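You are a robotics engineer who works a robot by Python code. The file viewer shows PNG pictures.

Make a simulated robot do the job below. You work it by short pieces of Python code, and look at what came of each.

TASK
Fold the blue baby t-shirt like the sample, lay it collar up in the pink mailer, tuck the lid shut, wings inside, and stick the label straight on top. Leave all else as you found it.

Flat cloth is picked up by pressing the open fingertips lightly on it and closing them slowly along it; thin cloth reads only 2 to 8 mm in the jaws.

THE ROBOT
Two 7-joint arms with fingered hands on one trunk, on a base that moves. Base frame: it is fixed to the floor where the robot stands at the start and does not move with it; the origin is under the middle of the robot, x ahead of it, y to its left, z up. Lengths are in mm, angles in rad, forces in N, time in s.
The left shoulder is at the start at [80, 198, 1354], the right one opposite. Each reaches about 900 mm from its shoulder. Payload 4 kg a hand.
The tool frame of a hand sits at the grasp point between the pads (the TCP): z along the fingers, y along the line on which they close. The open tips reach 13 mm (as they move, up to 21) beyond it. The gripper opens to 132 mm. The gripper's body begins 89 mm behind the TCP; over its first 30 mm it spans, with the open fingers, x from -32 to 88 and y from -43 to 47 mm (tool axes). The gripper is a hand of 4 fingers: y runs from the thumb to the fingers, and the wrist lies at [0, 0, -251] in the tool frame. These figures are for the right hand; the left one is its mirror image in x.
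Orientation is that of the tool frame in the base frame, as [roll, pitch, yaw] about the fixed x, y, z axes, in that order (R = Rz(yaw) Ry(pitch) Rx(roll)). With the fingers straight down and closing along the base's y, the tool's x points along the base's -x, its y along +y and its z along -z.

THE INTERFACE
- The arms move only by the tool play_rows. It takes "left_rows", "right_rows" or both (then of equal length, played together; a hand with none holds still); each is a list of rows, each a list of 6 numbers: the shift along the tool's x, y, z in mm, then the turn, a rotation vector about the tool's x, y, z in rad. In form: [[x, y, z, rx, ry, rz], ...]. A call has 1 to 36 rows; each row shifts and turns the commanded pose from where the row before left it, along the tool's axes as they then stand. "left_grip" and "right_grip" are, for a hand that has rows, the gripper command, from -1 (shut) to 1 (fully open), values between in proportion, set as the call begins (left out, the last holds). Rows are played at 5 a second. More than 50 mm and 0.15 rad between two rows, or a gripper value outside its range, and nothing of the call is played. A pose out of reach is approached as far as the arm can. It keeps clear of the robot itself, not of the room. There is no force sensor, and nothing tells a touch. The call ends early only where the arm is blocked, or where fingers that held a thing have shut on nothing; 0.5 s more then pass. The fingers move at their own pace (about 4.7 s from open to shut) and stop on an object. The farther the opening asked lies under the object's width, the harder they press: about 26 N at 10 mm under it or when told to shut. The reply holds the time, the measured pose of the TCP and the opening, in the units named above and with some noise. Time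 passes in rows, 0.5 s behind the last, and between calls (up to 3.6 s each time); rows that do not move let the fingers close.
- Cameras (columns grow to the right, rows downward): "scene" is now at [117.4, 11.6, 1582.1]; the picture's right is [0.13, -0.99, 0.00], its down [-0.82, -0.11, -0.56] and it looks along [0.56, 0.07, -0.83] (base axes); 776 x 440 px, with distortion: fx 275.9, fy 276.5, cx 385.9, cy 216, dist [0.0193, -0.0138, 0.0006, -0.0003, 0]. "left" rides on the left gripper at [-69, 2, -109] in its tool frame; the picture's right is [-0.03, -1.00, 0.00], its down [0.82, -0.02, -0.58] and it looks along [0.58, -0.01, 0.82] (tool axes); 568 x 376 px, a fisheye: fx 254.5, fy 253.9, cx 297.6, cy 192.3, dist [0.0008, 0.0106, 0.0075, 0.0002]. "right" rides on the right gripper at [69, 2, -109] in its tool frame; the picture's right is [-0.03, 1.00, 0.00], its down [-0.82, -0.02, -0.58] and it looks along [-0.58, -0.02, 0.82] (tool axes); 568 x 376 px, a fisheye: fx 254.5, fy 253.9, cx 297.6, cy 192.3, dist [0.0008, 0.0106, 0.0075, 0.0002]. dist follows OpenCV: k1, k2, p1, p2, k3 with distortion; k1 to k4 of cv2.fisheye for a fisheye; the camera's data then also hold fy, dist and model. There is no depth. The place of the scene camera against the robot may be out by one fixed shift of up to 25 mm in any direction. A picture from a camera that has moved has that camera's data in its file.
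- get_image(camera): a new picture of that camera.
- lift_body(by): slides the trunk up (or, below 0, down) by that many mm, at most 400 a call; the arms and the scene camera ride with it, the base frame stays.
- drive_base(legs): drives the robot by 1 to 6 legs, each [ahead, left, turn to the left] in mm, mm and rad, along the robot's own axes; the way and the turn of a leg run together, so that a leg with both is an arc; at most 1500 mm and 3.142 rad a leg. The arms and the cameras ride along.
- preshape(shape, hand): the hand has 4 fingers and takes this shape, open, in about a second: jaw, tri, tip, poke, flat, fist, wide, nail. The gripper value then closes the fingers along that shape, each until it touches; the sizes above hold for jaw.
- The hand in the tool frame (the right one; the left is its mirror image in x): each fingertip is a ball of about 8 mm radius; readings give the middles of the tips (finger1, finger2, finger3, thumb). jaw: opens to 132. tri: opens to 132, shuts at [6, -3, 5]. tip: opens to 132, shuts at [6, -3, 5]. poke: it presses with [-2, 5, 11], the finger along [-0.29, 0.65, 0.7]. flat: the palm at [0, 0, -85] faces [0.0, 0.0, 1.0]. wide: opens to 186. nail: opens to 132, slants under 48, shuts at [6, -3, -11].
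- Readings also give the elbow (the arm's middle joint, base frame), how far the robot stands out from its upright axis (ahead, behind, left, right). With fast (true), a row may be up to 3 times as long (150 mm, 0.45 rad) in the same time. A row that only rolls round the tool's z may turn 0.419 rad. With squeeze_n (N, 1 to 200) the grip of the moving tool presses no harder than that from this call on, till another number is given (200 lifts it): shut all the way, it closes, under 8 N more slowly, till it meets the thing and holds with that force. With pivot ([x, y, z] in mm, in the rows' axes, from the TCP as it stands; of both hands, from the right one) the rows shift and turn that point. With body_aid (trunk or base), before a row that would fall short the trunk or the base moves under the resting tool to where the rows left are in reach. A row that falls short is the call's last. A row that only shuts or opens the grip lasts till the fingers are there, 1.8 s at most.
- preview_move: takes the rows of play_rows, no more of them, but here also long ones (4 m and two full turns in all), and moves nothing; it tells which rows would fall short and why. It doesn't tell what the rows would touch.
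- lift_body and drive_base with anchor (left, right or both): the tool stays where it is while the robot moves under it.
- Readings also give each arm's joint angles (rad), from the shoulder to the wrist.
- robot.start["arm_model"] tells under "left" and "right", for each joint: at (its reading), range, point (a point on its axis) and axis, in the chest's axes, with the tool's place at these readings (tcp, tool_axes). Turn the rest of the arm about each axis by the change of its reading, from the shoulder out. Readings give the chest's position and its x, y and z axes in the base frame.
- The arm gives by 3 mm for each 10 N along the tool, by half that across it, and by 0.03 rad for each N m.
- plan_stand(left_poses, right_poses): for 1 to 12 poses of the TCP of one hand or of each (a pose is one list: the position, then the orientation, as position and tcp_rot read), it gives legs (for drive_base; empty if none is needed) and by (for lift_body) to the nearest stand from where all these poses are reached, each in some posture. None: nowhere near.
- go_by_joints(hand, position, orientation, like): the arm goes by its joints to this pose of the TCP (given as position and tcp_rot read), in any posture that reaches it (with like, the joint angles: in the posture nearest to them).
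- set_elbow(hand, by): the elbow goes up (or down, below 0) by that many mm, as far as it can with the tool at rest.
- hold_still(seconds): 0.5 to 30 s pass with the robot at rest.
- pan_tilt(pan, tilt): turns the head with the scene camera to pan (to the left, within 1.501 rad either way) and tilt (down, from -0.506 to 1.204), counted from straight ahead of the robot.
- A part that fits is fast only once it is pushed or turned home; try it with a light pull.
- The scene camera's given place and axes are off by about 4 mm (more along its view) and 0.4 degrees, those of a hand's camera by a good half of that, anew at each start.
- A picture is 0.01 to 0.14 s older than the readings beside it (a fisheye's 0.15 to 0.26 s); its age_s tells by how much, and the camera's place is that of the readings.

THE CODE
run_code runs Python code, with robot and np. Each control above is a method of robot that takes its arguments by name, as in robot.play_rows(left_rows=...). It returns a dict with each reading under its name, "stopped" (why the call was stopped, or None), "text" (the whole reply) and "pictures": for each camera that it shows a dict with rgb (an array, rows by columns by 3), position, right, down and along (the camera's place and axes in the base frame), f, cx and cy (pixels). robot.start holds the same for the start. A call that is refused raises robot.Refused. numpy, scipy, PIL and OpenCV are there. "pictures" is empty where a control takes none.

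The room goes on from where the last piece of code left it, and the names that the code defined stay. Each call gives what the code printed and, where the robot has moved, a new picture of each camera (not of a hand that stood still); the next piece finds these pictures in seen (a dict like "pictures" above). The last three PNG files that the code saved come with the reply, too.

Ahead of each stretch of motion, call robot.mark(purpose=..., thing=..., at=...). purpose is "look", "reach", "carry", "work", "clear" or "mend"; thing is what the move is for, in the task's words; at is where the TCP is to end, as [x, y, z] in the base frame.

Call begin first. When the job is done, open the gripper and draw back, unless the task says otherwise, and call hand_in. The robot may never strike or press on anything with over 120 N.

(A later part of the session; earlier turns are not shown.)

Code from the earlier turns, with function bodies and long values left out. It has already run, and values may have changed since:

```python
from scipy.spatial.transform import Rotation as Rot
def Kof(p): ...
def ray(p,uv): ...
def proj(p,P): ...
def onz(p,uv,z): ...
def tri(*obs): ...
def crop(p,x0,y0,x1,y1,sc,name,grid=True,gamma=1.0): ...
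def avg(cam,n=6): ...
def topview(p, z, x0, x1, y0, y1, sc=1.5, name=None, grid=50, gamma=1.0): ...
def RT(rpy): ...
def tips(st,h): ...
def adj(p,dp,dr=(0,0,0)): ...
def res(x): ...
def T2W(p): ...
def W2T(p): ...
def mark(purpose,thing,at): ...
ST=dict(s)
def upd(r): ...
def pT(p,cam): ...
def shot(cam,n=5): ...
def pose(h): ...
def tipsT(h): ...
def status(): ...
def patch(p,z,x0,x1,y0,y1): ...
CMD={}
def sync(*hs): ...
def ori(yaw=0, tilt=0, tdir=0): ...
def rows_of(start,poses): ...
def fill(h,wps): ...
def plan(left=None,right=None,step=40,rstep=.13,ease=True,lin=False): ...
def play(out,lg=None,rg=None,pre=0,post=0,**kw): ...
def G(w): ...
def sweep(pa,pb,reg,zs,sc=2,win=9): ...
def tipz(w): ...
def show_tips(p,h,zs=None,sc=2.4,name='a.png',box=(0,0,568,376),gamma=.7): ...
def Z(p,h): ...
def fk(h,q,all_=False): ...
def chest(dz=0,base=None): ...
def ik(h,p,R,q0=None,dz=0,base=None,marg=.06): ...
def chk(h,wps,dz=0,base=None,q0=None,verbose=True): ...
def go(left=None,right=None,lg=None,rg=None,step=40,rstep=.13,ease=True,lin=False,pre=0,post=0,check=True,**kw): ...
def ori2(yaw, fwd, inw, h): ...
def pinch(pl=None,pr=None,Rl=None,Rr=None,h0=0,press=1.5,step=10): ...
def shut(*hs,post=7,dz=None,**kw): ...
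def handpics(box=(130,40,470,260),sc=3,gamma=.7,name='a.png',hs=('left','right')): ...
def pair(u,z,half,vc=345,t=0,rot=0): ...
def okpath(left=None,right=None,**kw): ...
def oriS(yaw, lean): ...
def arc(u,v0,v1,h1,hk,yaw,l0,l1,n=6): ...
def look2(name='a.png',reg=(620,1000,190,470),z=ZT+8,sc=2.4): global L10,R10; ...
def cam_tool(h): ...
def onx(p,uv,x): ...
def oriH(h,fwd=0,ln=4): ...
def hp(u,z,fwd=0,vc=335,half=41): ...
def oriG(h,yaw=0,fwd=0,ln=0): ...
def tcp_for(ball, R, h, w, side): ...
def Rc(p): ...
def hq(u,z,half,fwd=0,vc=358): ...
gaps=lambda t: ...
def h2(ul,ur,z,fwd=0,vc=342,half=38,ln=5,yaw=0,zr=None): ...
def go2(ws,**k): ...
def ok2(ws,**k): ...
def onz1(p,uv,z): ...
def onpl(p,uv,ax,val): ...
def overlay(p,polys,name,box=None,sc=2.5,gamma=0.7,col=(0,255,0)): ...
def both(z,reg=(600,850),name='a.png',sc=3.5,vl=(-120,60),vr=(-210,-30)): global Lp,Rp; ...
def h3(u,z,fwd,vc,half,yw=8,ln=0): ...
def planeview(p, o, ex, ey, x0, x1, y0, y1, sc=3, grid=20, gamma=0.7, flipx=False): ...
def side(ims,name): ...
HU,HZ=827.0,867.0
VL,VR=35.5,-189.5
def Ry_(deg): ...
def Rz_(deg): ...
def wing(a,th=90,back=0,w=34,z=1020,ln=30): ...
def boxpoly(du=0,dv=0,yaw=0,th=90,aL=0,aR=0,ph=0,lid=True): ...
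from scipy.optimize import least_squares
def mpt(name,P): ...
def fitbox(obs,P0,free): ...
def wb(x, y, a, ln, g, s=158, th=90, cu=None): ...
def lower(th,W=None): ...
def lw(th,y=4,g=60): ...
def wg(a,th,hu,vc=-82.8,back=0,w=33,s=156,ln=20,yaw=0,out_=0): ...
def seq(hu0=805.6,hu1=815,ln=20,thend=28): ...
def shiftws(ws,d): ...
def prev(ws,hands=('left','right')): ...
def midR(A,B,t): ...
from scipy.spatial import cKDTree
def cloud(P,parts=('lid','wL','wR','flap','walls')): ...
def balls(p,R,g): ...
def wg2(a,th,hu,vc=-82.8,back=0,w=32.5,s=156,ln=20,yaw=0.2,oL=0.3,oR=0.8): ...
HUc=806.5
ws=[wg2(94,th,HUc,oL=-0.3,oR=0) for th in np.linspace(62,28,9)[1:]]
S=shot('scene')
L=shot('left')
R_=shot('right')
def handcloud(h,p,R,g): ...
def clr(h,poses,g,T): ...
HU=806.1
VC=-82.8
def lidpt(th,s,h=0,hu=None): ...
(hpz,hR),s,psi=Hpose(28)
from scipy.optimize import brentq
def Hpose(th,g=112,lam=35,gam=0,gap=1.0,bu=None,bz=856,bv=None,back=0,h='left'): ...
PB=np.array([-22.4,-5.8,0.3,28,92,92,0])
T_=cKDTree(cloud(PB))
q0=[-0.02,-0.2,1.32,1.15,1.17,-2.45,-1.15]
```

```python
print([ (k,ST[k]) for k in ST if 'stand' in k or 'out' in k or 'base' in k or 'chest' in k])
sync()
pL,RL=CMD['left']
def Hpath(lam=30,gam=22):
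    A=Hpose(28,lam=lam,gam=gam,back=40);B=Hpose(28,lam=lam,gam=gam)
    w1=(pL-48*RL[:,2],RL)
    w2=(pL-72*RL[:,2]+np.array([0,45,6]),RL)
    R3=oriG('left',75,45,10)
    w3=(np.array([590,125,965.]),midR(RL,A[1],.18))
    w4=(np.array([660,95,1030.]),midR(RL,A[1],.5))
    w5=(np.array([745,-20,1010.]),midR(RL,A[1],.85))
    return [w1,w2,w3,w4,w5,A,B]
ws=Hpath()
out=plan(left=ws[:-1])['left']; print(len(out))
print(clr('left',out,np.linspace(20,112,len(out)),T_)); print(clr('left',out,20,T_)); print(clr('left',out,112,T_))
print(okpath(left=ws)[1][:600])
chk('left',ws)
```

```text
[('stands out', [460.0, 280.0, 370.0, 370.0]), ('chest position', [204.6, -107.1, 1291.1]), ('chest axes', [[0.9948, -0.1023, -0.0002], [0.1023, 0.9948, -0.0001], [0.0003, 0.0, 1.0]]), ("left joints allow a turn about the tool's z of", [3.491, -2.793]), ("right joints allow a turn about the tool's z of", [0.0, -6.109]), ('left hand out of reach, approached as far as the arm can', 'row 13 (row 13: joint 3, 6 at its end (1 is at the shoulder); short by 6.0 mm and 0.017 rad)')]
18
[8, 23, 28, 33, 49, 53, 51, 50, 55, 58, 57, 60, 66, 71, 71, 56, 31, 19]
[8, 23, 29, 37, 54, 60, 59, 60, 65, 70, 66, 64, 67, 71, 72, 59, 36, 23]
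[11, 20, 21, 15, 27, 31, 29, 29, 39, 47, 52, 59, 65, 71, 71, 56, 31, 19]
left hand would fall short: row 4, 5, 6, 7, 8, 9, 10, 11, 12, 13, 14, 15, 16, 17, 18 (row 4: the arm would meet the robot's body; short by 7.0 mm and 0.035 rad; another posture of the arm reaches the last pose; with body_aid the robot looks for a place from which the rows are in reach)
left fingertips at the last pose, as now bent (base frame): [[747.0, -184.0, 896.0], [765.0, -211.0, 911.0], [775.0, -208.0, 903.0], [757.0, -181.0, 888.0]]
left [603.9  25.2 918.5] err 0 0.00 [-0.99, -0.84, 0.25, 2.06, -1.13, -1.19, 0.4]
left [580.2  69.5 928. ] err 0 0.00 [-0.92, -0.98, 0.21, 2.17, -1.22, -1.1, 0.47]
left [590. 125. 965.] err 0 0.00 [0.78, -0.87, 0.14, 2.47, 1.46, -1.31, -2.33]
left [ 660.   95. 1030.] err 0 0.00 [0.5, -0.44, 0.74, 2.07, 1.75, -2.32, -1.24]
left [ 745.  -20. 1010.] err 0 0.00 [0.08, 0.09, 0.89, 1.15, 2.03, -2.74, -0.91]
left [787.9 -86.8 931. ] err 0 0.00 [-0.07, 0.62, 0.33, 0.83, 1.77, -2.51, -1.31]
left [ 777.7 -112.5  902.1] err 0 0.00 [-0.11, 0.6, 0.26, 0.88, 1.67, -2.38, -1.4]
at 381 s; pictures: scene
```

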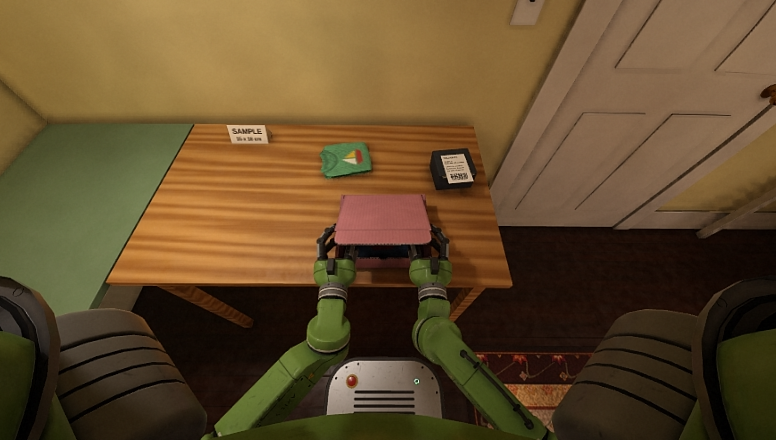

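```python
def exitpath(h):
    i=0 if h=='left' else 1
    p,R=CMD[h]
    sg=1 if h=='left' else -1
    w1=(p-40*R[:,2]+np.array([0,0,-2]),R)
    R2=Rz_(-sg*8)@Ry_(6)@R; w2=(p-46*R[:,2]+np.array([0,sg*45,0]),R2)
    R3=Rz_(-sg*14)@Ry_(20)@R; w3=(p-36*R[:,2]+np.array([0,sg*88,22]),R3)
    return [w1,w2,w3]
def Hpath(lam=30,gam=22):
    A=Hpose(28,lam=lam,gam=gam,back=40);B=Hpose(28,lam=lam,gam=gam)
    e=exitpath('left'); R3=e[-1][1]
    w4=(np.array([675,105,1005.]),midR(R3,A[1],.38))
    w5=(np.array([750,-5,1005.]),midR(R3,A[1],.8))
    return e+[w4,w5,A,B]
ws=Hpath()
out=plan(left=ws[:-1])['left']; print(len(out))
print(clr('left',out,20,T_)); print(clr('left',out,112,T_))
print(okpath(left=ws)[1][:400])
chk('left',ws)
def Fpose(th,ph,w,tau,g=50,lam=6,v=None,off=0,hu=None):
    v=VC if v is None else v
    f=np.radians(ph); r_=9.5+off
    c=lidpt(th,197+w*np.cos(f)+r_*np.sin(f),-w*np.sin(f)+r_*np.cos(f),hu)
    R=oriH('right',tau,lam); bl=balls(np.zeros(3),R,g); near=bl[np.argsort(bl[:,0])[:2]]
    m=near.mean(0)
    return (np.array([c[0],v,c[1]])-m,R)
FP=[(28,0,48,10),(27.5,20,44,14),(27,45,39.5,22),(25,70,36.5,30),(22,90,34.5,36),(19,106,33,42),(13,104,33,44)]
e=exitpath('right'); F0=Fpose(*FP[0],off=25)
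wsR=e+[(np.array([612,-262,1010.]),midR(e[-1][1],F0[1],.45)),(np.array([615,-170,1040.]),midR(e[-1][1],F0[1],.85)),F0]
out=plan(right=wsR)['right']; print(clr('right',out,20,T_)); print(clr('right',out,50,T_))
print(okpath(right=wsR+[Fpose(*f) for f in FP])[1][:400])
chk('right',wsR+[Fpose(*f) for f in FP])
```

```text
17
[8, 12, 25, 32, 38, 42, 48, 59, 66, 65, 58, 58, 67, 71, 59, 36, 23]
[12, 20, 21, 17, 18, 18, 22, 29, 40, 42, 46, 56, 67, 70, 56, 31, 19]
left hand would fall short: row 3, 4, 5, 6, 7, 8, 9, 10, 11, 12, 13, 14, 15, 16, 17 (row 3: the arm can't take that pose from this posture; short by 5.0 mm and 0.017 rad; another posture of the arm reaches the last pose; with body_aid the robot looks for a place from which the rows are in reach)
left fingertips at the last pose, as now bent (base frame): [[747.0, -184.0, 896.0], [765.0, -211.0, 91
left [611.8  25.5 915.4] err 0 0.00 [-0.93, -0.82, 0.25, 2.05, -1.15, -1.12, 0.38]
left [605.9  70.3 918.2] err 0 0.00 [-0.22, -1.09, 0.43, 2.09, -0.75, -0.18, -0.66]
left [615.8 113.6 938.8] err 0 0.00 [0.42, -0.99, 0.49, 2.27, 1.0, -1.08, -2.05]
left [ 675.  105. 1005.] err 0 0.00 [0.45, -0.63, 1.1, 1.74, 1.56, -2.21, -1.41]
left [ 750.   -5. 1005.] err 0 0.00 [0.11, -0.01, 1.2, 0.84, 1.84, -2.58, -1.15]
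left [787.9 -86.8 931. ] err 0 0.00 [-0.07, 0.53, 0.62, 0.55, 1.67, -2.39, -1.45]
left [ 777.7 -112.5  902.1] err 0 0.00 [-0.11, 0.51, 0.55, 0.6, 1.59, -2.29, -1.52]
[9, 11, 24, 29, 36, 35, 35, 38, 40, 42, 44, 44, 42, 39, 34, 35, 36, 35, 34]
[14, 21, 15, 25, 31, 30, 30, 31, 32, 35, 36, 34, 33, 31, 28, 30, 29, 26, 25]
right hand would fall short: row 4, 5, 6, 7, 8, 9, 10, 11, 12, 13 (row 4: joint 2 at its end (1 is at the shoulder); short by 25.0 mm and 0.105 rad; another posture of the arm reaches the last pose; with body_aid the robot looks for a place from which the rows are in reach)
right fingertips at the last pose, as now bent (base frame): [[612.0, -165.0, 896.0], [614.0, -129.0, 898.0], [623.0, -129.0,
right [ 613.8 -191.9  914.2] err 0 0.00 [-0.93, -0.73, 0.11, 2.12, 1.39, 1.12, 2.9]
right [ 607.9 -236.8  917. ] err 0 0.00 [-0.25, -1.04, 0.36, 2.12, 2.26, 0.2, 2.44]
right [ 617.8 -280.   937.6] err 31 0.13 [-0.17, -1.09, 0.54, 2.26, 2.8, 0.74, 1.53]
right [ 612. -262. 1010.] err 0 0.00 [0.33, -0.51, 0.6, 2.39, 2.75, 2.44, -0.22]
right [ 615. -170. 1040.] err 0 0.00 [-0.24, -0.81, 1.6, 1.58, 2.05, 2.8, -0.73]
right [ 637.7  -83.3 1022.7] err 3 0.01 [-0.52, -0.49, 1.6, 1.14, 1.91, 2.8, -0.72]
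right [ 625.9  -83.3 1000.6] err 0 0.00 [-0.54, -0.53, 1.53, 1.24, 1.93, 2.78, -0.68]
right [619.9 -83.3 985.5] err 0 0.00 [-0.58, -0.55, 1.37, 1.44, 1.96, 2.68, -0.59]
right [619.  -83.3 969.9] err 0 0.00 [-0.64, -0.54, 1.12, 1.71, 2.03, 2.47, -0.42]
right [621.3 -83.3 951.6] err 0 0.00 [-0.71, -0.53, 0.89, 1.9, 2.1, 2.22, -0.22]
right [625.7 -83.3 935.5] err 0 0.00 [-0.75, -0.53, 0.74, 1.98, 2.15, 2.0, -0.06]
right [630.1 -83.3 924.2] err 0 0.00 [-0.8, -0.54, 0.63, 2.03, 2.16, 1.8, 0.09]
right [625.8 -83.3 904.4] err 0 0.00 [-0.83, -0.56, 0.55, 2.04, 2.17, 1.68, 0.21]
at 381 s; pictures: scene
```

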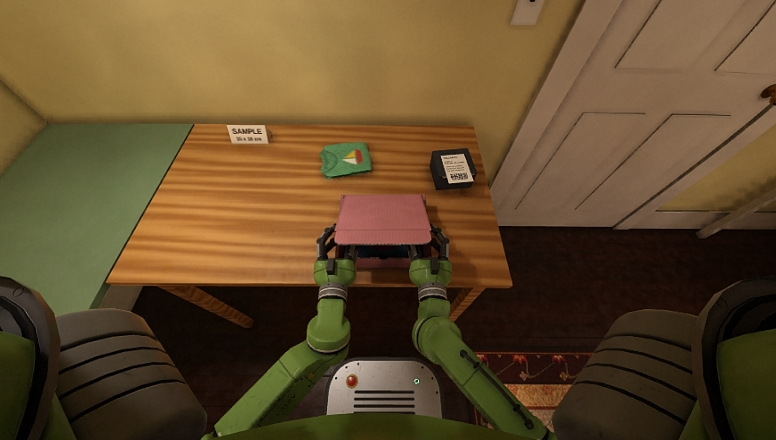

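```python
def exitpath(h,y2=9,y3=16,p2=4,p3=18):
    p,R=CMD[h]
    sg=1 if h=='left' else -1
    w1=(p-40*R[:,2]+np.array([0,0,-2]),R)
    R2=Rz_(sg*y2)@Ry_(p2)@R; w2=(p-44*R[:,2]+np.array([0,sg*48,-1]),R2)
    R3=Rz_(sg*y3)@Ry_(p3)@R; w3=(p-30*R[:,2]+np.array([0,sg*100,18]),R3)
    return [w1,w2,w3]
def Hpath(lam=30,gam=22,**k):
    A=Hpose(28,lam=lam,gam=gam,back=40);B=Hpose(28,lam=lam,gam=gam)
    e=exitpath('left',**k); R3=e[-1][1]
    w4=(np.array([690,115,1000.]),midR(R3,A[1],.38))
    w5=(np.array([755,0,1000.]),midR(R3,A[1],.8))
    return e+[w4,w5,A,B]
for k in (dict(),dict(y2=5,y3=8,p2=6,p3=24)):
    ws=Hpath(**k)
    out=plan(left=ws[:-1])['left']; print(len(out))
    print(clr('left',out,20,T_)); print(clr('left',out,112,T_))
    print(okpath(left=ws)[1][:300].split('\n')[0])
    e=exitpath('right',**k); F0=Fpose(*FP[0],off=25)
    wsR=e+[(np.array([630,-275,1005.]),midR(e[-1][1],F0[1],.4)),(np.array([630,-175,1035.]),midR(e[-1][1],F0[1],.85)),F0]
    out=plan(right=wsR)['right']; print(clr('right',out,20,T_)); print(clr('right',out,50,T_))
    print(okpath(right=wsR+[Fpose(*f) for f in FP])[1][:400].split('\n')[0])
chk('left',ws);chk('right',wsR)
```

```text
20
[9, 9, 20, 26, 37, 38, 36, 42, 54, 63, 67, 66, 63, 59, 60, 66, 69, 56, 34, 23]
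[12, 16, 4, 9, 20, 19, 18, 22, 32, 40, 44, 46, 49, 54, 60, 67, 67, 53, 30, 19]
left hand would fall short: row 8, 9, 10, 11, 12, 13, 14, 15, 16, 17, 18, 19, 20 (row 8: the arm would meet the robot's body; short by 10.0 mm and 0.07 rad; another posture of the arm reaches the last pose; with body_aid the robot looks for a place from which the rows are in reach)
[9, 7, 20, 25, 35, 35, 35, 36, 36, 38, 43, 46, 47, 45, 41, 38, 35, 36, 37, 35, 34]
[15, 17, 12, 20, 30, 29, 29, 31, 31, 33, 38, 40, 40, 37, 34, 29, 25, 26, 27, 26, 25]
every row is in reach
19
[9, 7, 22, 28, 39, 43, 41, 48, 60, 68, 70, 66, 60, 60, 66, 69, 57, 35, 23]
[12, 17, 3, 11, 22, 23, 21, 23, 34, 43, 46, 48, 53, 60, 67, 67, 54, 30, 19]
left hand would fall short: row 7, 8, 9, 10, 11, 12, 13, 14, 15, 16, 17, 18, 19 (row 7: the arm would meet the robot's body; short by 15.0 mm and 0.087 rad; another posture of the arm reaches the last pose; with body_aid the robot looks for a place from which the rows are in reach)
[9, 7, 22, 25, 37, 37, 37, 38, 40, 43, 48, 50, 49, 47, 43, 39, 36, 37, 37, 36, 34]
[15, 17, 14, 21, 31, 32, 32, 33, 35, 38, 42, 43, 41, 40, 36, 30, 26, 27, 28, 26, 25]
right hand would fall short: row 9, 10, 11, 12, 13, 14 (row 9: the arm would meet the robot's body; short by 11.0 mm and 0.087 rad; another posture of the arm reaches the last pose; with body_aid the robot looks for a place from which the rows are in reach)
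left [611.8  25.5 915.4] err 0 0.00 [-0.93, -0.82, 0.25, 2.05, -1.15, -1.12, 0.38]
left [607.9  73.4 916.9] err 0 0.00 [-0.75, -0.92, 0.29, 2.14, -1.02, -1.02, 0.19]
left [621.7 125.8 933.9] err 0 0.00 [-0.19, -1.06, 0.63, 2.21, -0.16, -0.98, -0.77]
left [ 690.  115. 1000.] err 0 0.00 [0.34, -0.78, 1.26, 1.7, 1.19, -1.97, -1.35]
left [ 755.    0. 1000.] err 0 0.00 [0.1, -0.08, 1.35, 0.7, 1.67, -2.44, -1.25]
left [787.9 -86.8 931. ] err 0 0.00 [-0.07, 0.51, 0.74, 0.38, 1.6, -2.32, -1.55]
left [ 777.7 -112.5  902.1] err 0 0.00 [-0.11, 0.48, 0.68, 0.44, 1.54, -2.22, -1.6]
right [ 613.8 -191.9  914.2] err 0 0.00 [-0.93, -0.73, 0.11, 2.12, 1.39, 1.12, 2.9]
right [ 609.8 -239.8  915.7] err 0 0.00 [-0.76, -0.83, 0.14, 2.22, 1.59, 1.03, 2.77]
right [ 623.7 -292.2  932.8] err 0 0.00 [-0.21, -0.92, 0.43, 2.31, 2.45, 1.05, 1.83]
right [ 630. -275. 1005.] err 0 0.00 [0.15, -0.7, 0.72, 2.34, 2.7, 2.03, 0.29]
right [ 630. -175. 1035.] err 0 0.00 [-0.25, -0.78, 1.58, 1.55, 2.09, 2.71, -0.62]
right [ 637.7  -83.3 1022.7] err 3 0.01 [-0.52, -0.49, 1.6, 1.14, 1.91, 2.8, -0.72]
at 381 s; pictures: scene
```

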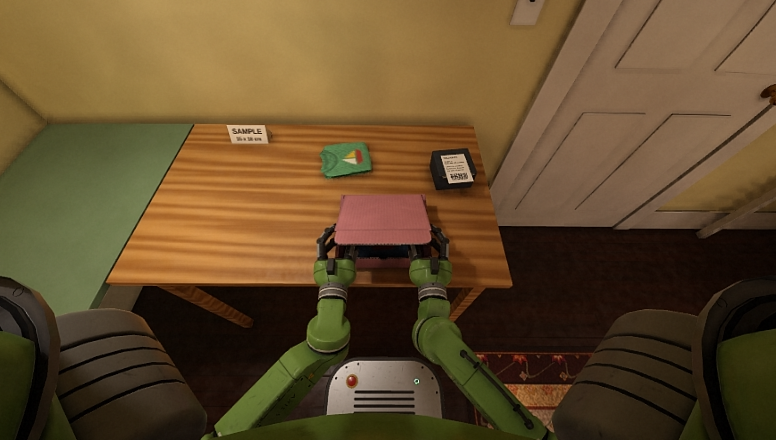

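```python
def Hpath(lam=30,gam=22,y3=20,p4=45,y4=10,u4=700,v4=118,z4=975,t5=.6):
    A=Hpose(28,lam=lam,gam=gam,back=40);B=Hpose(28,lam=lam,gam=gam)
    e=exitpath('left',y3=y3); R=CMD['left'][1]
    R4=Rz_(y4)@Ry_(p4)@R
    w4=(np.array([u4,v4,z4],float),R4)
    w5=(np.array([760,10,1000.]),midR(R4,A[1],t5))
    return e+[w4,w5,A,B]
for k in (dict(),dict(y4=20),dict(y4=20,u4=720,p4=40),dict(y4=0,u4=720,v4=105),dict(y4=15,p4=55,u4=710,v4=100,z4=990)):
    ws=Hpath(**k)
    out=plan(left=ws[:-1])['left']; print(k,len(out))
    print(clr('left',out,20,T_)); print(clr('left',out,112,T_))
    print(okpath(left=ws)[1][:260].split('\n')[0])
```

```text
{} 22
[9, 8, 20, 24, 35, 32, 24, 32, 47, 56, 59, 61, 60, 61, 65, 69, 71, 68, 59, 46, 31, 23]
[12, 16, 4, 6, 18, 15, 9, 22, 33, 38, 43, 50, 56, 62, 67, 72, 73, 66, 56, 42, 26, 19]
every row is in reach
{'y4': 20} 23
[9, 8, 20, 24, 35, 30, 23, 34, 39, 53, 60, 61, 61, 61, 65, 68, 70, 70, 66, 56, 44, 30, 23]
[12, 16, 4, 6, 18, 14, 10, 29, 39, 44, 48, 54, 60, 65, 69, 72, 75, 69, 62, 53, 40, 25, 19]
every row is in reach
{'y4': 20, 'u4': 720, 'p4': 40} 23
[8, 9, 19, 23, 35, 29, 26, 29, 44, 56, 65, 65, 64, 64, 67, 69, 70, 70, 64, 55, 43, 30, 23]
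[12, 16, 6, 4, 18, 13, 16, 29, 44, 53, 57, 61, 64, 67, 70, 72, 75, 68, 61, 51, 39, 25, 19]
every row is in reach
{'y4': 0, 'u4': 720, 'v4': 105} 21
[9, 8, 21, 24, 36, 32, 23, 28, 42, 51, 56, 58, 59, 62, 67, 70, 70, 63, 49, 32, 23]
[12, 16, 3, 7, 18, 15, 7, 17, 27, 35, 42, 50, 56, 62, 67, 72, 70, 60, 45, 27, 19]
every row is in reach
{'y4': 15, 'p4': 55, 'u4': 710, 'v4': 100, 'z4': 990} 23
[9, 8, 21, 24, 36, 30, 21, 31, 42, 58, 61, 61, 62, 63, 65, 69, 69, 71, 68, 58, 46, 31, 23]
[12, 16, 3, 7, 18, 14, 7, 22, 35, 47, 53, 58, 62, 66, 70, 73, 76, 72, 64, 54, 41, 25, 19]
every row is in reach
at 381 s; pictures: scene
```

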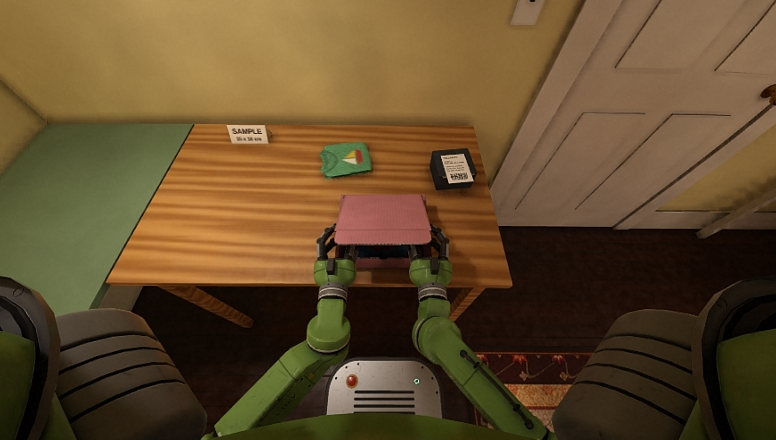

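```python
def exitpath(h,y2=9,y3=16,p2=4,p3=18,bk=47):
    p,R=CMD[h]
    sg=1 if h=='left' else -1
    w1=(p-bk*R[:,2]+np.array([0,0,-2]),R)
    R2=Rz_(sg*y2)@Ry_(p2)@R; w2=(p-(bk+3)*R[:,2]+np.array([0,sg*48,-2]),R2)
    R3=Rz_(sg*y3)@Ry_(p3)@R; w3=(p-34*R[:,2]+np.array([0,sg*102,16]),R3)
    return [w1,w2,w3]
ws=Hpath(y4=20,u4=720,p4=40)
print(okpath(left=ws)[1][:260].split('\n')[0])
mark('clear','left wing of the pink mailer',ws[0][0])
r=play({'left':[CMD['left']]*5},lg=G(24))
print(ST['left_width'],gaps(tipsT('left')))
L=shot('left',4); S=shot('scene',4)
crop(L,150,0,450,300,3,'l.png',gamma=.55); crop(S,300,170,470,290,6,'s.png',gamma=.7)
```

```text
every row is in reach
left [652.7  26.3 911.4] err [ 1.2 -0.4 -0.2] rot err 0.001 w 24.8
24.8 (40.0, 40.4)
at 384 s; pictures: scene, left, l.png, s.png
```

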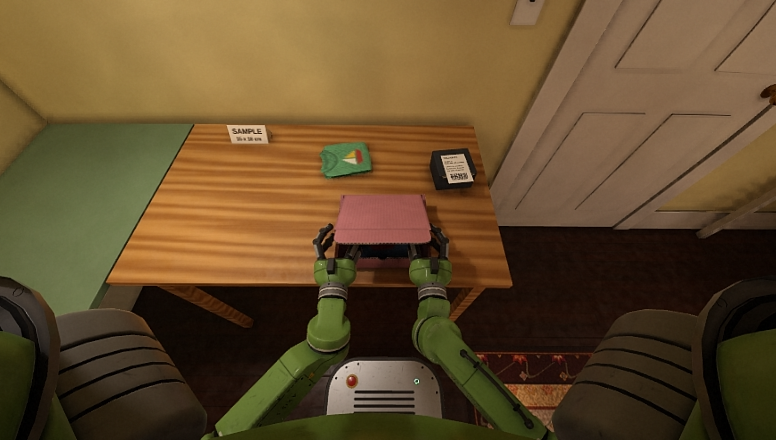

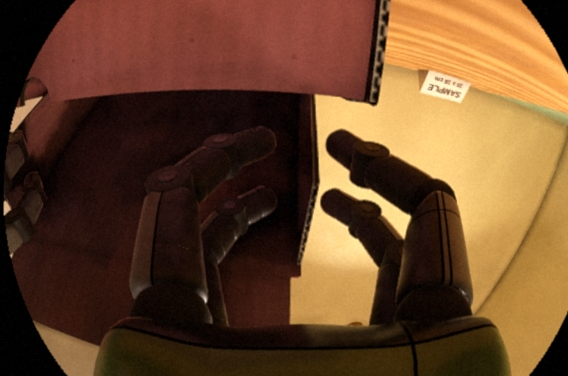

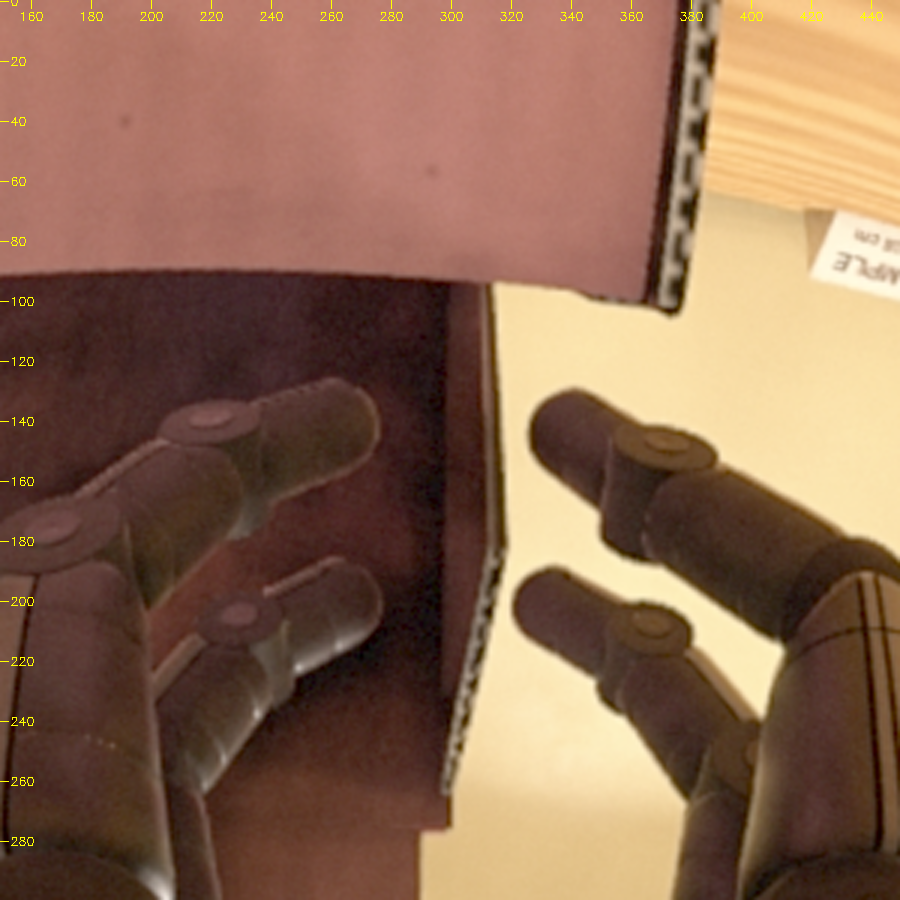

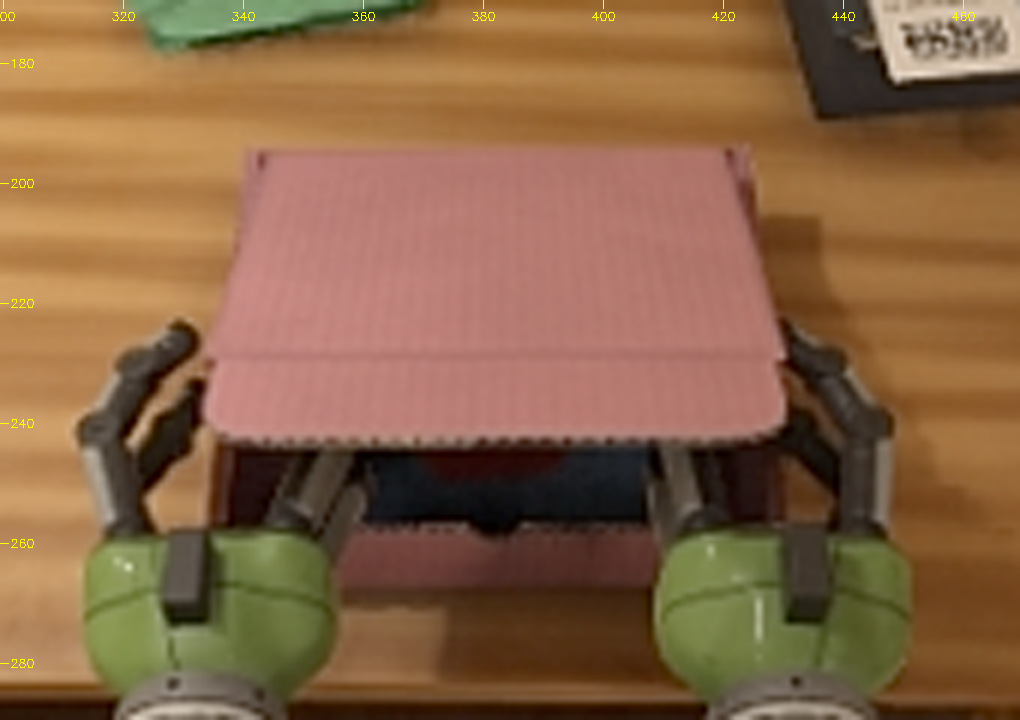

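```python
mark('reach','lid and back wall of the pink mailer',ws[-2][0])
out=plan(left=ws[:-1],step=32)
n=len(out['left']); print(n, clr('left',out['left'],np.minimum(112,24+np.arange(n)*6),T_))
r=play({'left':[out['left'][0]]+out['left'][1:]},lg=G(112))
L=shot('left',4); S=shot('scene',4); R_=shot('right',3)
overlay(L,boxpoly(*PB),'l.png',sc=1.8,gamma=.7); overlay(S,boxpoly(*PB),'s.png',box=(280,110,500,310),sc=4)
status()
```

```text
24 [10, 21, 11, 22, 25, 32, 21, 23, 29, 42, 54, 56, 59, 63, 67, 70, 72, 75, 69, 61, 52, 39, 25, 19]
left [789.  -88.  931.6] err [ 1.2 -1.3  0.6] rot err 0.010 w 112.3
left [789.  -88.  931.6] x [0.57, -0.7, 0.42] z [-0.26, -0.64, -0.72] w 112.3 jaw q [-0.07, 0.54, 0.56, 0.61, 1.7, -2.43, -1.42]
right [ 654.2 -193.1  910.8] x [-0.14, 0.07, -0.99] z [0.99, -0.02, -0.15] w 0.0 jaw q [-0.72, -0.66, 0.13, 2.06, 1.5, 0.87, 2.89]
base [213.1 -85.7] -0.002 chest z 1294.2 t 388.9
at 389 s; pictures: scene, left, l.png, s.png
```

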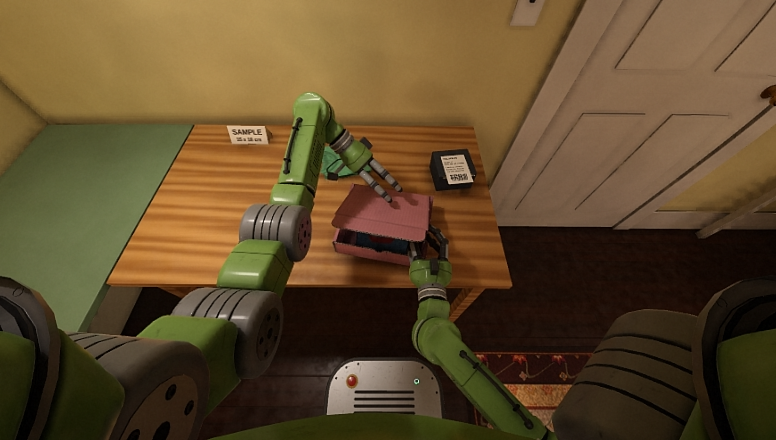

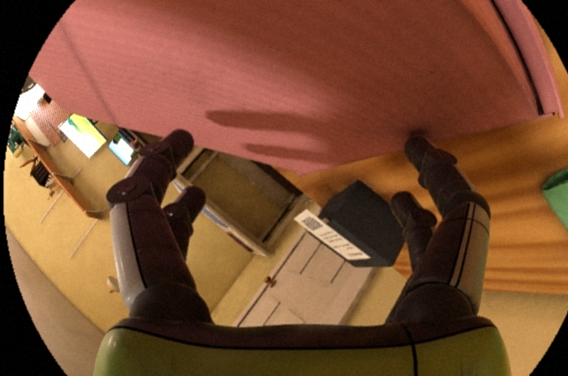

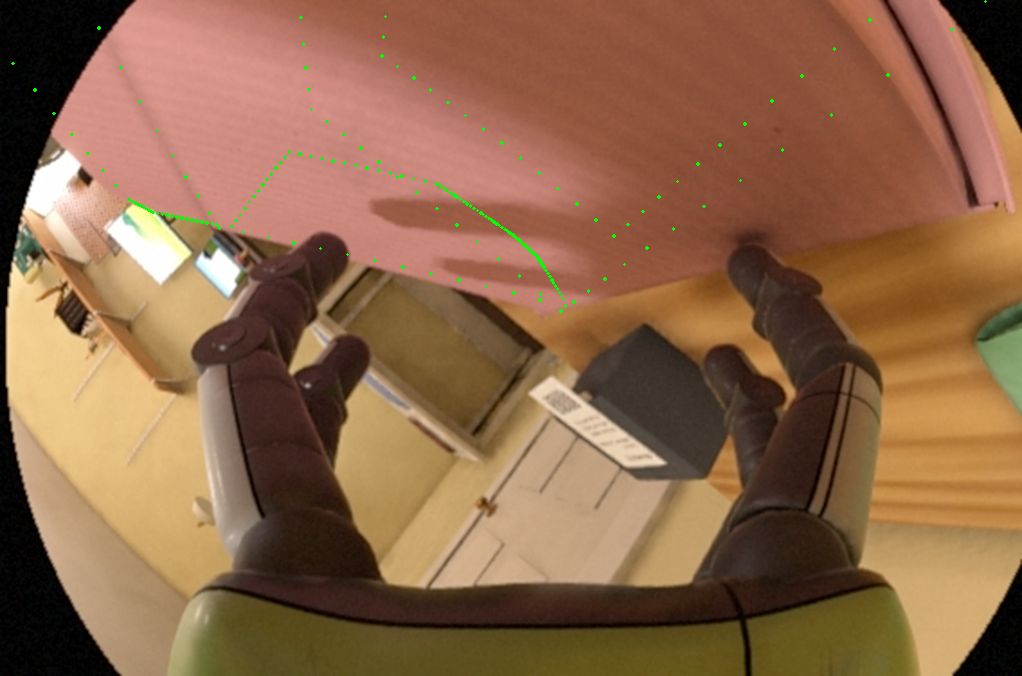

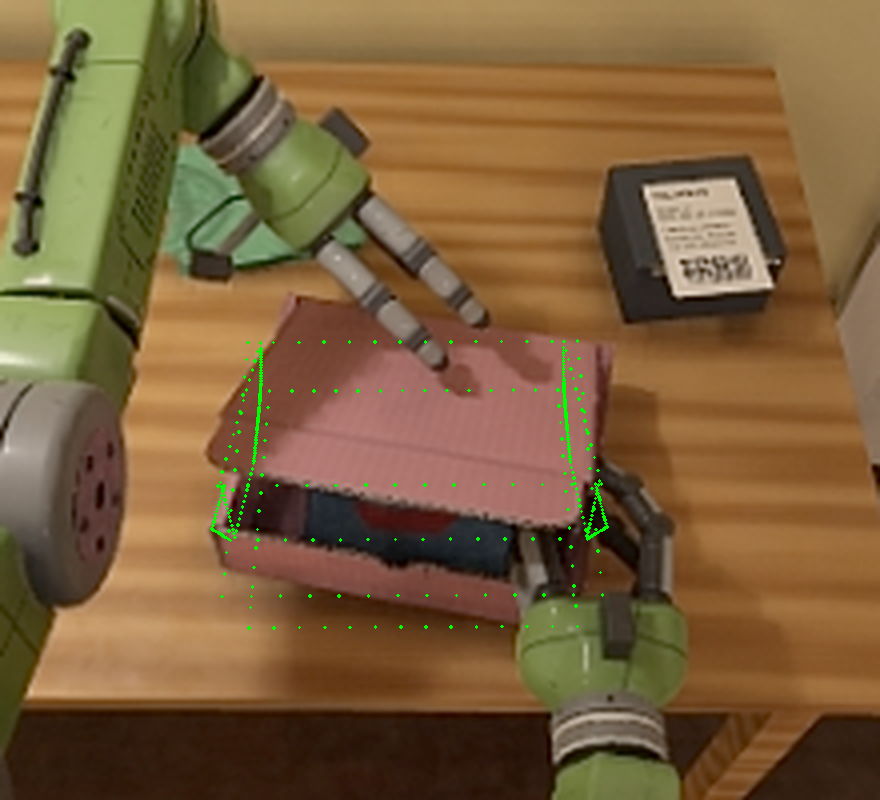

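```python
S=shot('scene',8); L=shot('left',6); R_=shot('right',6)
crop(S,310,165,460,285,7,'s.png',gamma=.7)
crop(R_,0,0,568,376,1.9,'r.png',gamma=.5)
crop(L,300,0,568,200,4,'l.png',gamma=.7)
print(np.round(ST['right_fingertips'],1).tolist(), tipsT('left').round(1))
```

```text
[[18.7, 7.1, 3.8], [-17.8, 7.3, 4.9], [-17.1, -4.9, 3.5], [18.2, -5.9, 4.2]] [[ 727.   -98.8  954.9]
 [ 748.3 -124.6  969.9]
 [ 847.5  -85.3  899.8]
 [ 826.7  -59.1  884.9]]
at 389 s; pictures: s.png, r.png, l.png
```

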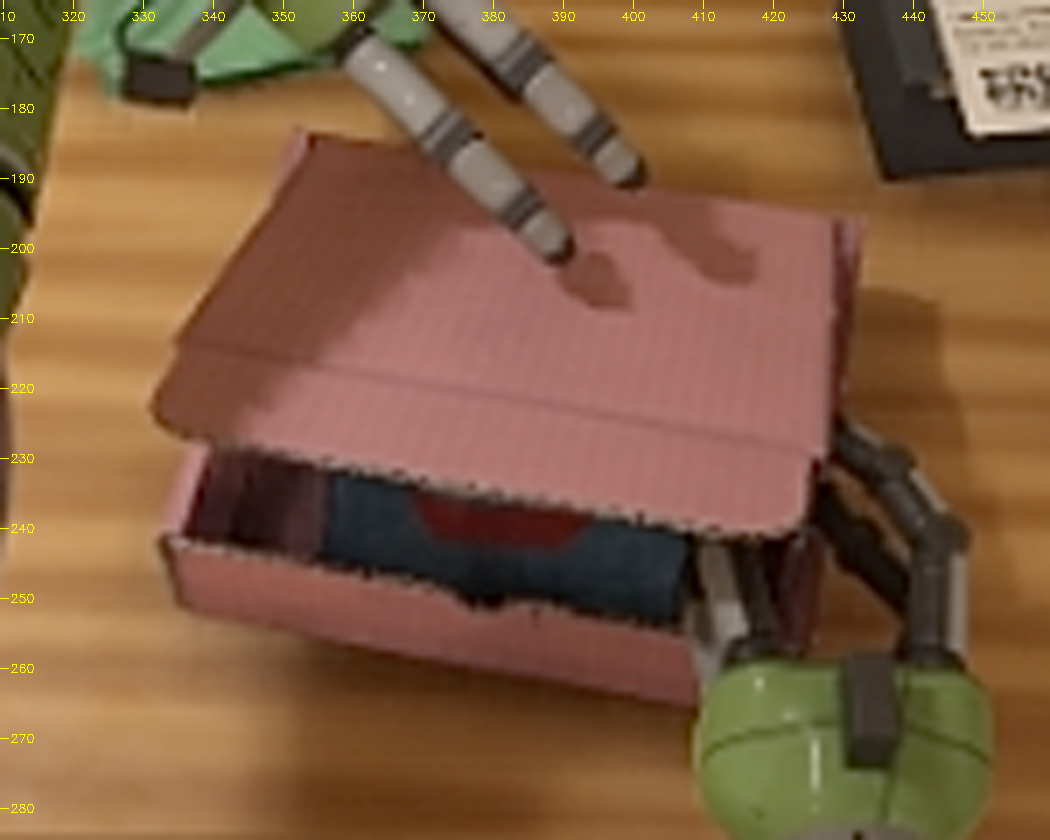

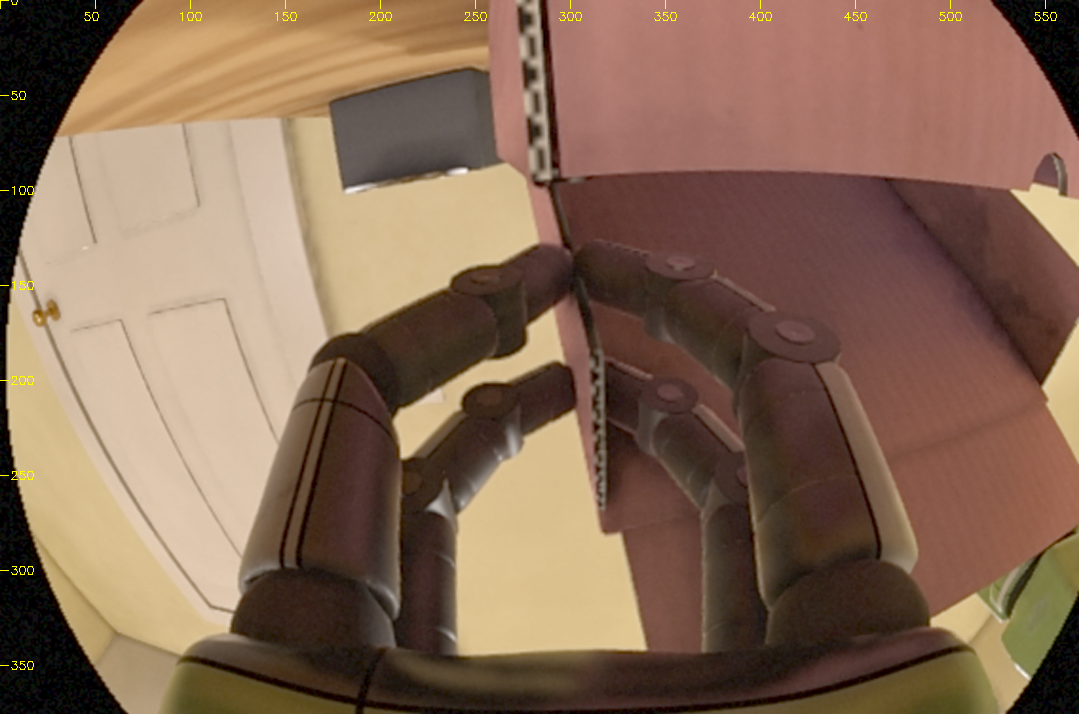

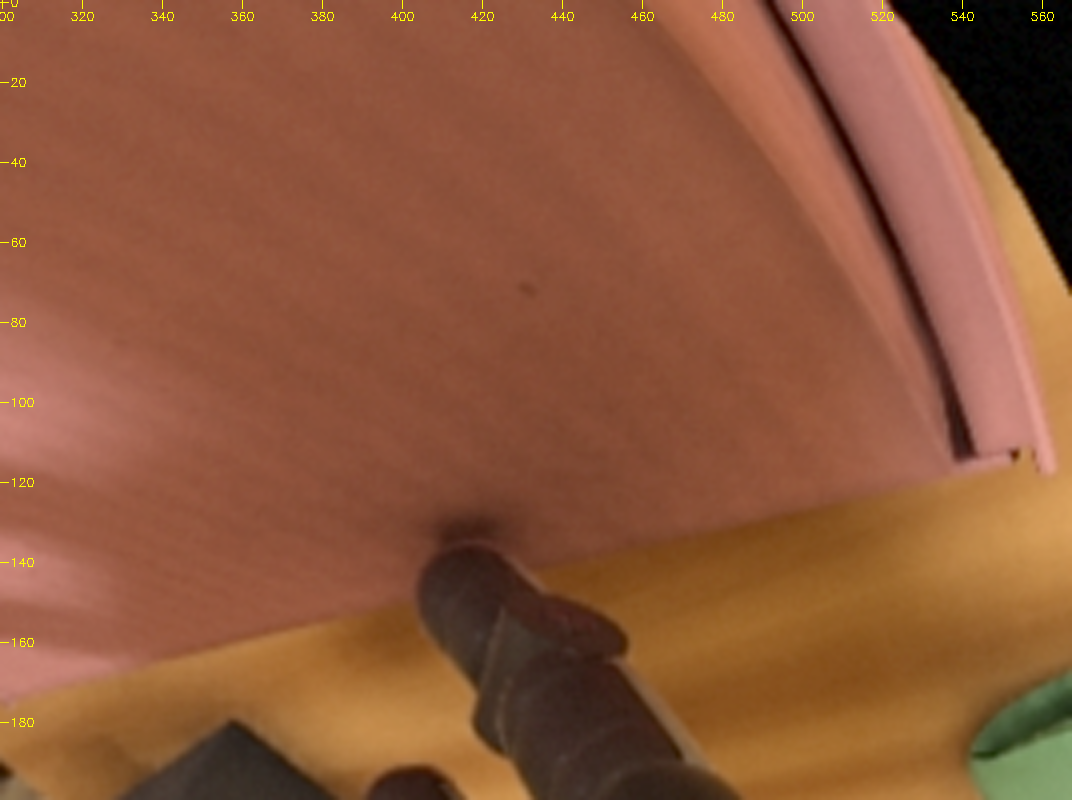

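```python
def mpt6(nm,P):
    # P: du,dv,yaw,th,aL,aR,ph,dz,roll,pitch
    p=mpt(nm,[0,0,0,P[3],P[4],P[5],P[6]]); c=np.array([727,-77,803.5])
    Q=Rot.from_euler('xyz',[P[8],P[9],P[2]],degrees=True).as_matrix()
    return c+Q@(p-c)+np.array([P[0],P[1],P[7]])
def fit6(obs,P0,free):
    P0=np.array(P0,float)
    def res(x):
        P=P0.copy(); P[free]=x
        return np.concatenate([(np.array(proj(p,mpt6(nm,P)[None])).reshape(-1)-np.array(uv))*wt for p,uv,nm,wt in obs])
    r=least_squares(res,P0[free]); P=P0.copy(); P[free]=r.x
    print('P',P.round(1).tolist(),'res',res(r.x).reshape(-1,2).round(1).tolist()); return P
def poly6(P):
    c=np.array([727,-77,803.5]); Q=Rot.from_euler('xyz',[P[8],P[9],P[2]],degrees=True).as_matrix()
    return [[c+Q@(np.array(p)-c)+np.array([P[0],P[1],P[7]]) for p in pl] for pl in boxpoly(0,0,0,*P[3:7])]
obs=[(S,(352.1,183.1),('box',(829.5,45,866)),1),(S,(432.6,195.6),('box',(829.5,-200,866)),1),(S,(332.4,241.6),('box',(626,45,866)),1),(S,(335.2,250.9),('box',(626,45,803.5)),1),
(S,(378.4,248.8),('box',(626,-77.5,866)),1),(S,(334.6,213.8),('lid',VL,197),1),(S,(427.8,229.8),('lid',VR,197),1),
(L,(562,117),('box',(829.5,45,866)),.2),(L,(538.3,116.5),('lid',VL,0),.2),
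(R_,(281,96),('box',(626,-200,866)),.15),(R_,(314.2,183.7),('wR',174,53),.3),(R_,(316.3,266.9),('wR',190,2),.3),(R_,(549.5,202),('wL',190,2),.3)]
P6=fit6(obs,[-10,-15,-10,28,87,90,0,0,0,0],[0,1,2,3,5,7,8,9])
print([mpt6(('box',(u,v,803.5)),P6).round(1).tolist() for u in (626,829.5) for v in (45,-200)])
overlay(L,poly6(P6),'l.png',sc=1.8,gamma=.7); overlay(R_,poly6(P6),'r.png',sc=1.8,gamma=.55); overlay(S,poly6(P6),'s.png',box=(300,150,480,300),sc=5)
```

```text
P [0.1, -12.0, -11.0, 28.5, 87.0, 91.6, 0.0, 1.8, 0.7, -0.5] res [[0.1, -0.4], [-0.2, 0.1], [0.2, 0.0], [0.8, 0.7], [-0.7, 1.1], [-0.6, 0.1], [-1.4, 0.2], [-0.3, -0.1], [0.5, 0.7], [0.2, 0.5], [0.1, 0.3], [-1.4, -0.8], [-0.8, 0.2]]
[[651.3, 50.1, 806.0], [604.5, -190.4, 802.8], [851.0, 11.2, 807.8], [804.3, -229.3, 804.6]]
at 389 s; pictures: l.png, r.png, s.png
```

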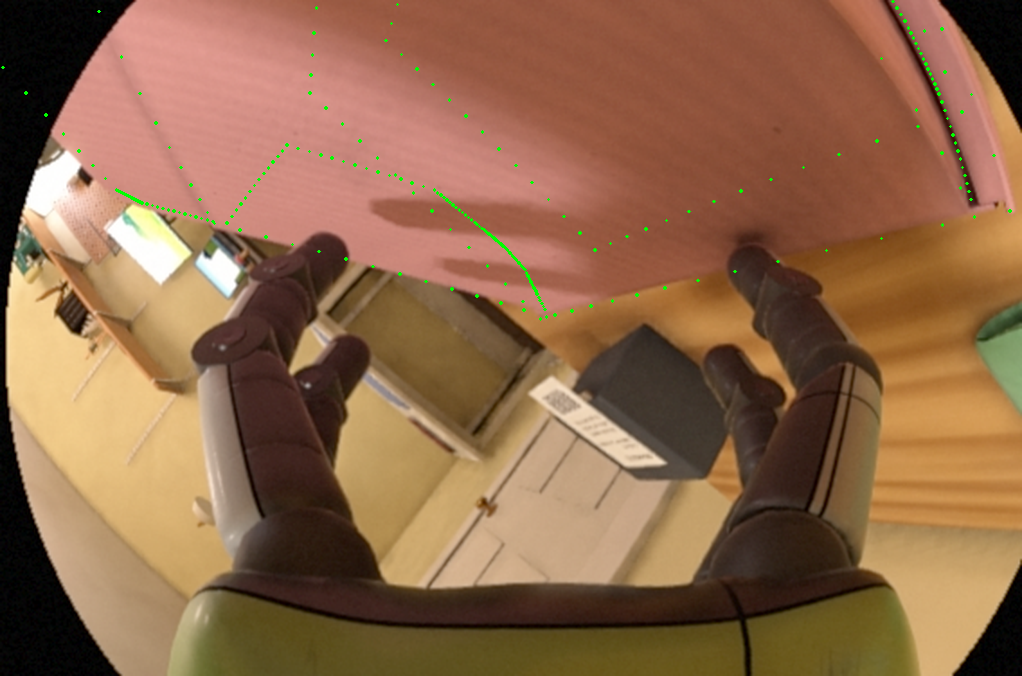

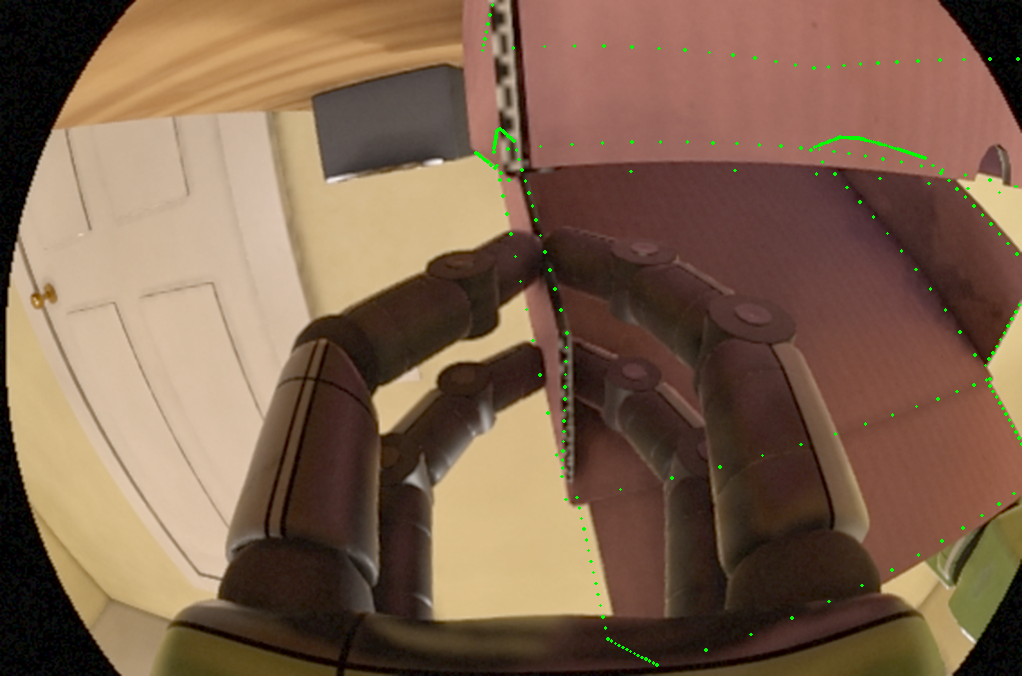

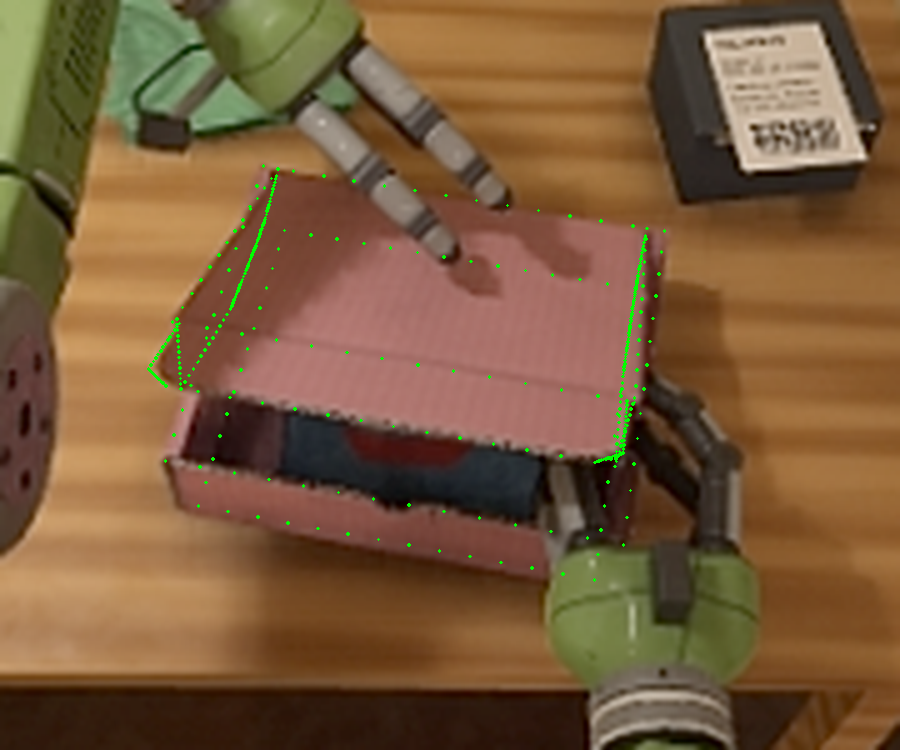

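```python
P6=fit6(obs,[0,-12,-11,28,87,90,0,0,0,0],[0,1,2,3,5])
def setframe(P):
    global BX,BYAW
    BX=mpt6(('lid',-77,0),P); BYAW=P[2]; print('hinge centre',BX.round(1),'yaw',round(BYAW,1))
def X(w):
    p,R=w; Q=Rz_(BYAW)
    return (np.array([BX[0],BX[1],0])+Q@(np.array(p,float)-np.array([HU,VC,0])),Q@R)
setframe(P6)
# back edge of the lid seen from the left camera, put on z=868
for uv in [(320,169.5),(360,159),(400,149),(450,137),(500,125),(538,116.5)]:
    q=onz1(L,uv,868); loc=Rz_(-BYAW)@(q-BX); print(uv,loc.round(1))
T_=cKDTree(cloud(P6[:7]))
for gam,lam,bv,g in ((35,30,20,112),(40,28,20,112),(45,26,20,112),(40,28,20,124)):
    B=X(Hpose(28.5,g=g,lam=lam,gam=gam,bv=VC+bv)); C=X(Hpose(12,g=g,lam=lam,gam=gam,bv=VC+bv))
    P,rr=handcloud('left',*B,g); d=T_.query(P)[0]-rr
    print(gam,lam,B[0].round(),B[1][:,2].round(2),'cam',d[-6:].min().round(),[(Rz_(-BYAW)@(b-BX)).round().tolist() for b in balls(*B,g)])
    chk('left',[B,C])
```

```text
P [0.2, -13.1, -11.2, 28.5, 87.0, 91.2, 0.0, 0.0, 0.0, 0.0] res [[0.6, 0.2], [-0.0, 0.3], [0.5, 0.0], [1.2, 0.8], [-0.6, 1.0], [-0.7, -0.1], [-1.8, -0.4], [-0.6, -0.6], [0.3, 0.2], [0.3, 0.9], [0.1, 0.3], [-0.9, -1.2], [-0.8, -0.9]]
hinge centre [ 826.8 -109.9  867. ] yaw -11.2
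(320, 169.5) [ -2. -76.   1.]
(360, 159) [ -2.  -18.1   1. ]
(400, 149) [-1.7 22.4  1. ]
(450, 137) [-1.5 60.7  1. ]
(500, 125) [-1.6 91.6  1. ]
(538, 116.5) [ -1.4 112.    1. ]
35 30 [ 801. -124.  900.] [-0.2 -0.6 -0.7] cam 23.0 [[-55.0, -63.0, 71.0], [35.0, -0.0, 4.0], [-80.0, -43.0, 55.0], [10.0, 20.0, -11.0]]
left [ 801.4 -123.6  900.3] err 0 0.00 [-0.13, 0.62, 0.37, 0.67, 1.51, -2.2, -1.56]
left [ 793.6 -127.   888.7] err 0 0.00 [-0.19, 0.39, 0.48, 0.94, 1.34, -2.12, -1.61]
40 28 [ 803. -128.  899.] [-0.2 -0.6 -0.8] cam 23.0 [[-49.0, -70.0, 68.0], [36.0, 1.0, 4.0], [-75.0, -51.0, 53.0], [10.0, 20.0, -11.0]]
left [ 803.5 -127.8  898.8] err 0 0.00 [-0.15, 0.56, 0.42, 0.73, 1.46, -2.16, -1.5]
left [ 796.6 -131.6  887.7] err 0 0.00 [-0.21, 0.37, 0.5, 0.96, 1.27, -2.08, -1.54]
45 26 [ 806. -132.  897.] [-0.1 -0.6 -0.8] cam 23.0 [[-42.0, -77.0, 64.0], [38.0, 2.0, 3.0], [-70.0, -60.0, 50.0], [10.0, 20.0, -11.0]]
left [ 805.8 -132.   897.1] err 0 0.00 [-0.17, 0.51, 0.46, 0.77, 1.39, -2.12, -1.44]
left [ 800.  -135.8  886.5] err 0 0.00 [-0.23, 0.35, 0.52, 0.97, 1.21, -2.05, -1.47]
40 28 [ 798. -131.  901.] [-0.1 -0.6 -0.8] cam 23.0 [[-57.0, -77.0, 72.0], [36.0, 1.0, 4.0], [-84.0, -58.0, 58.0], [10.0, 20.0, -11.0]]
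left [ 798.5 -130.6  901.2] err 0 0.00 [-0.16, 0.52, 0.46, 0.75, 1.46, -2.17, -1.47]
left [ 791.2 -134.5  888.7] err 0 0.00 [-0.22, 0.33, 0.53, 0.98, 1.26, -2.08, -1.53]
at 389 s; pictures: none, as the robot has not moved
```

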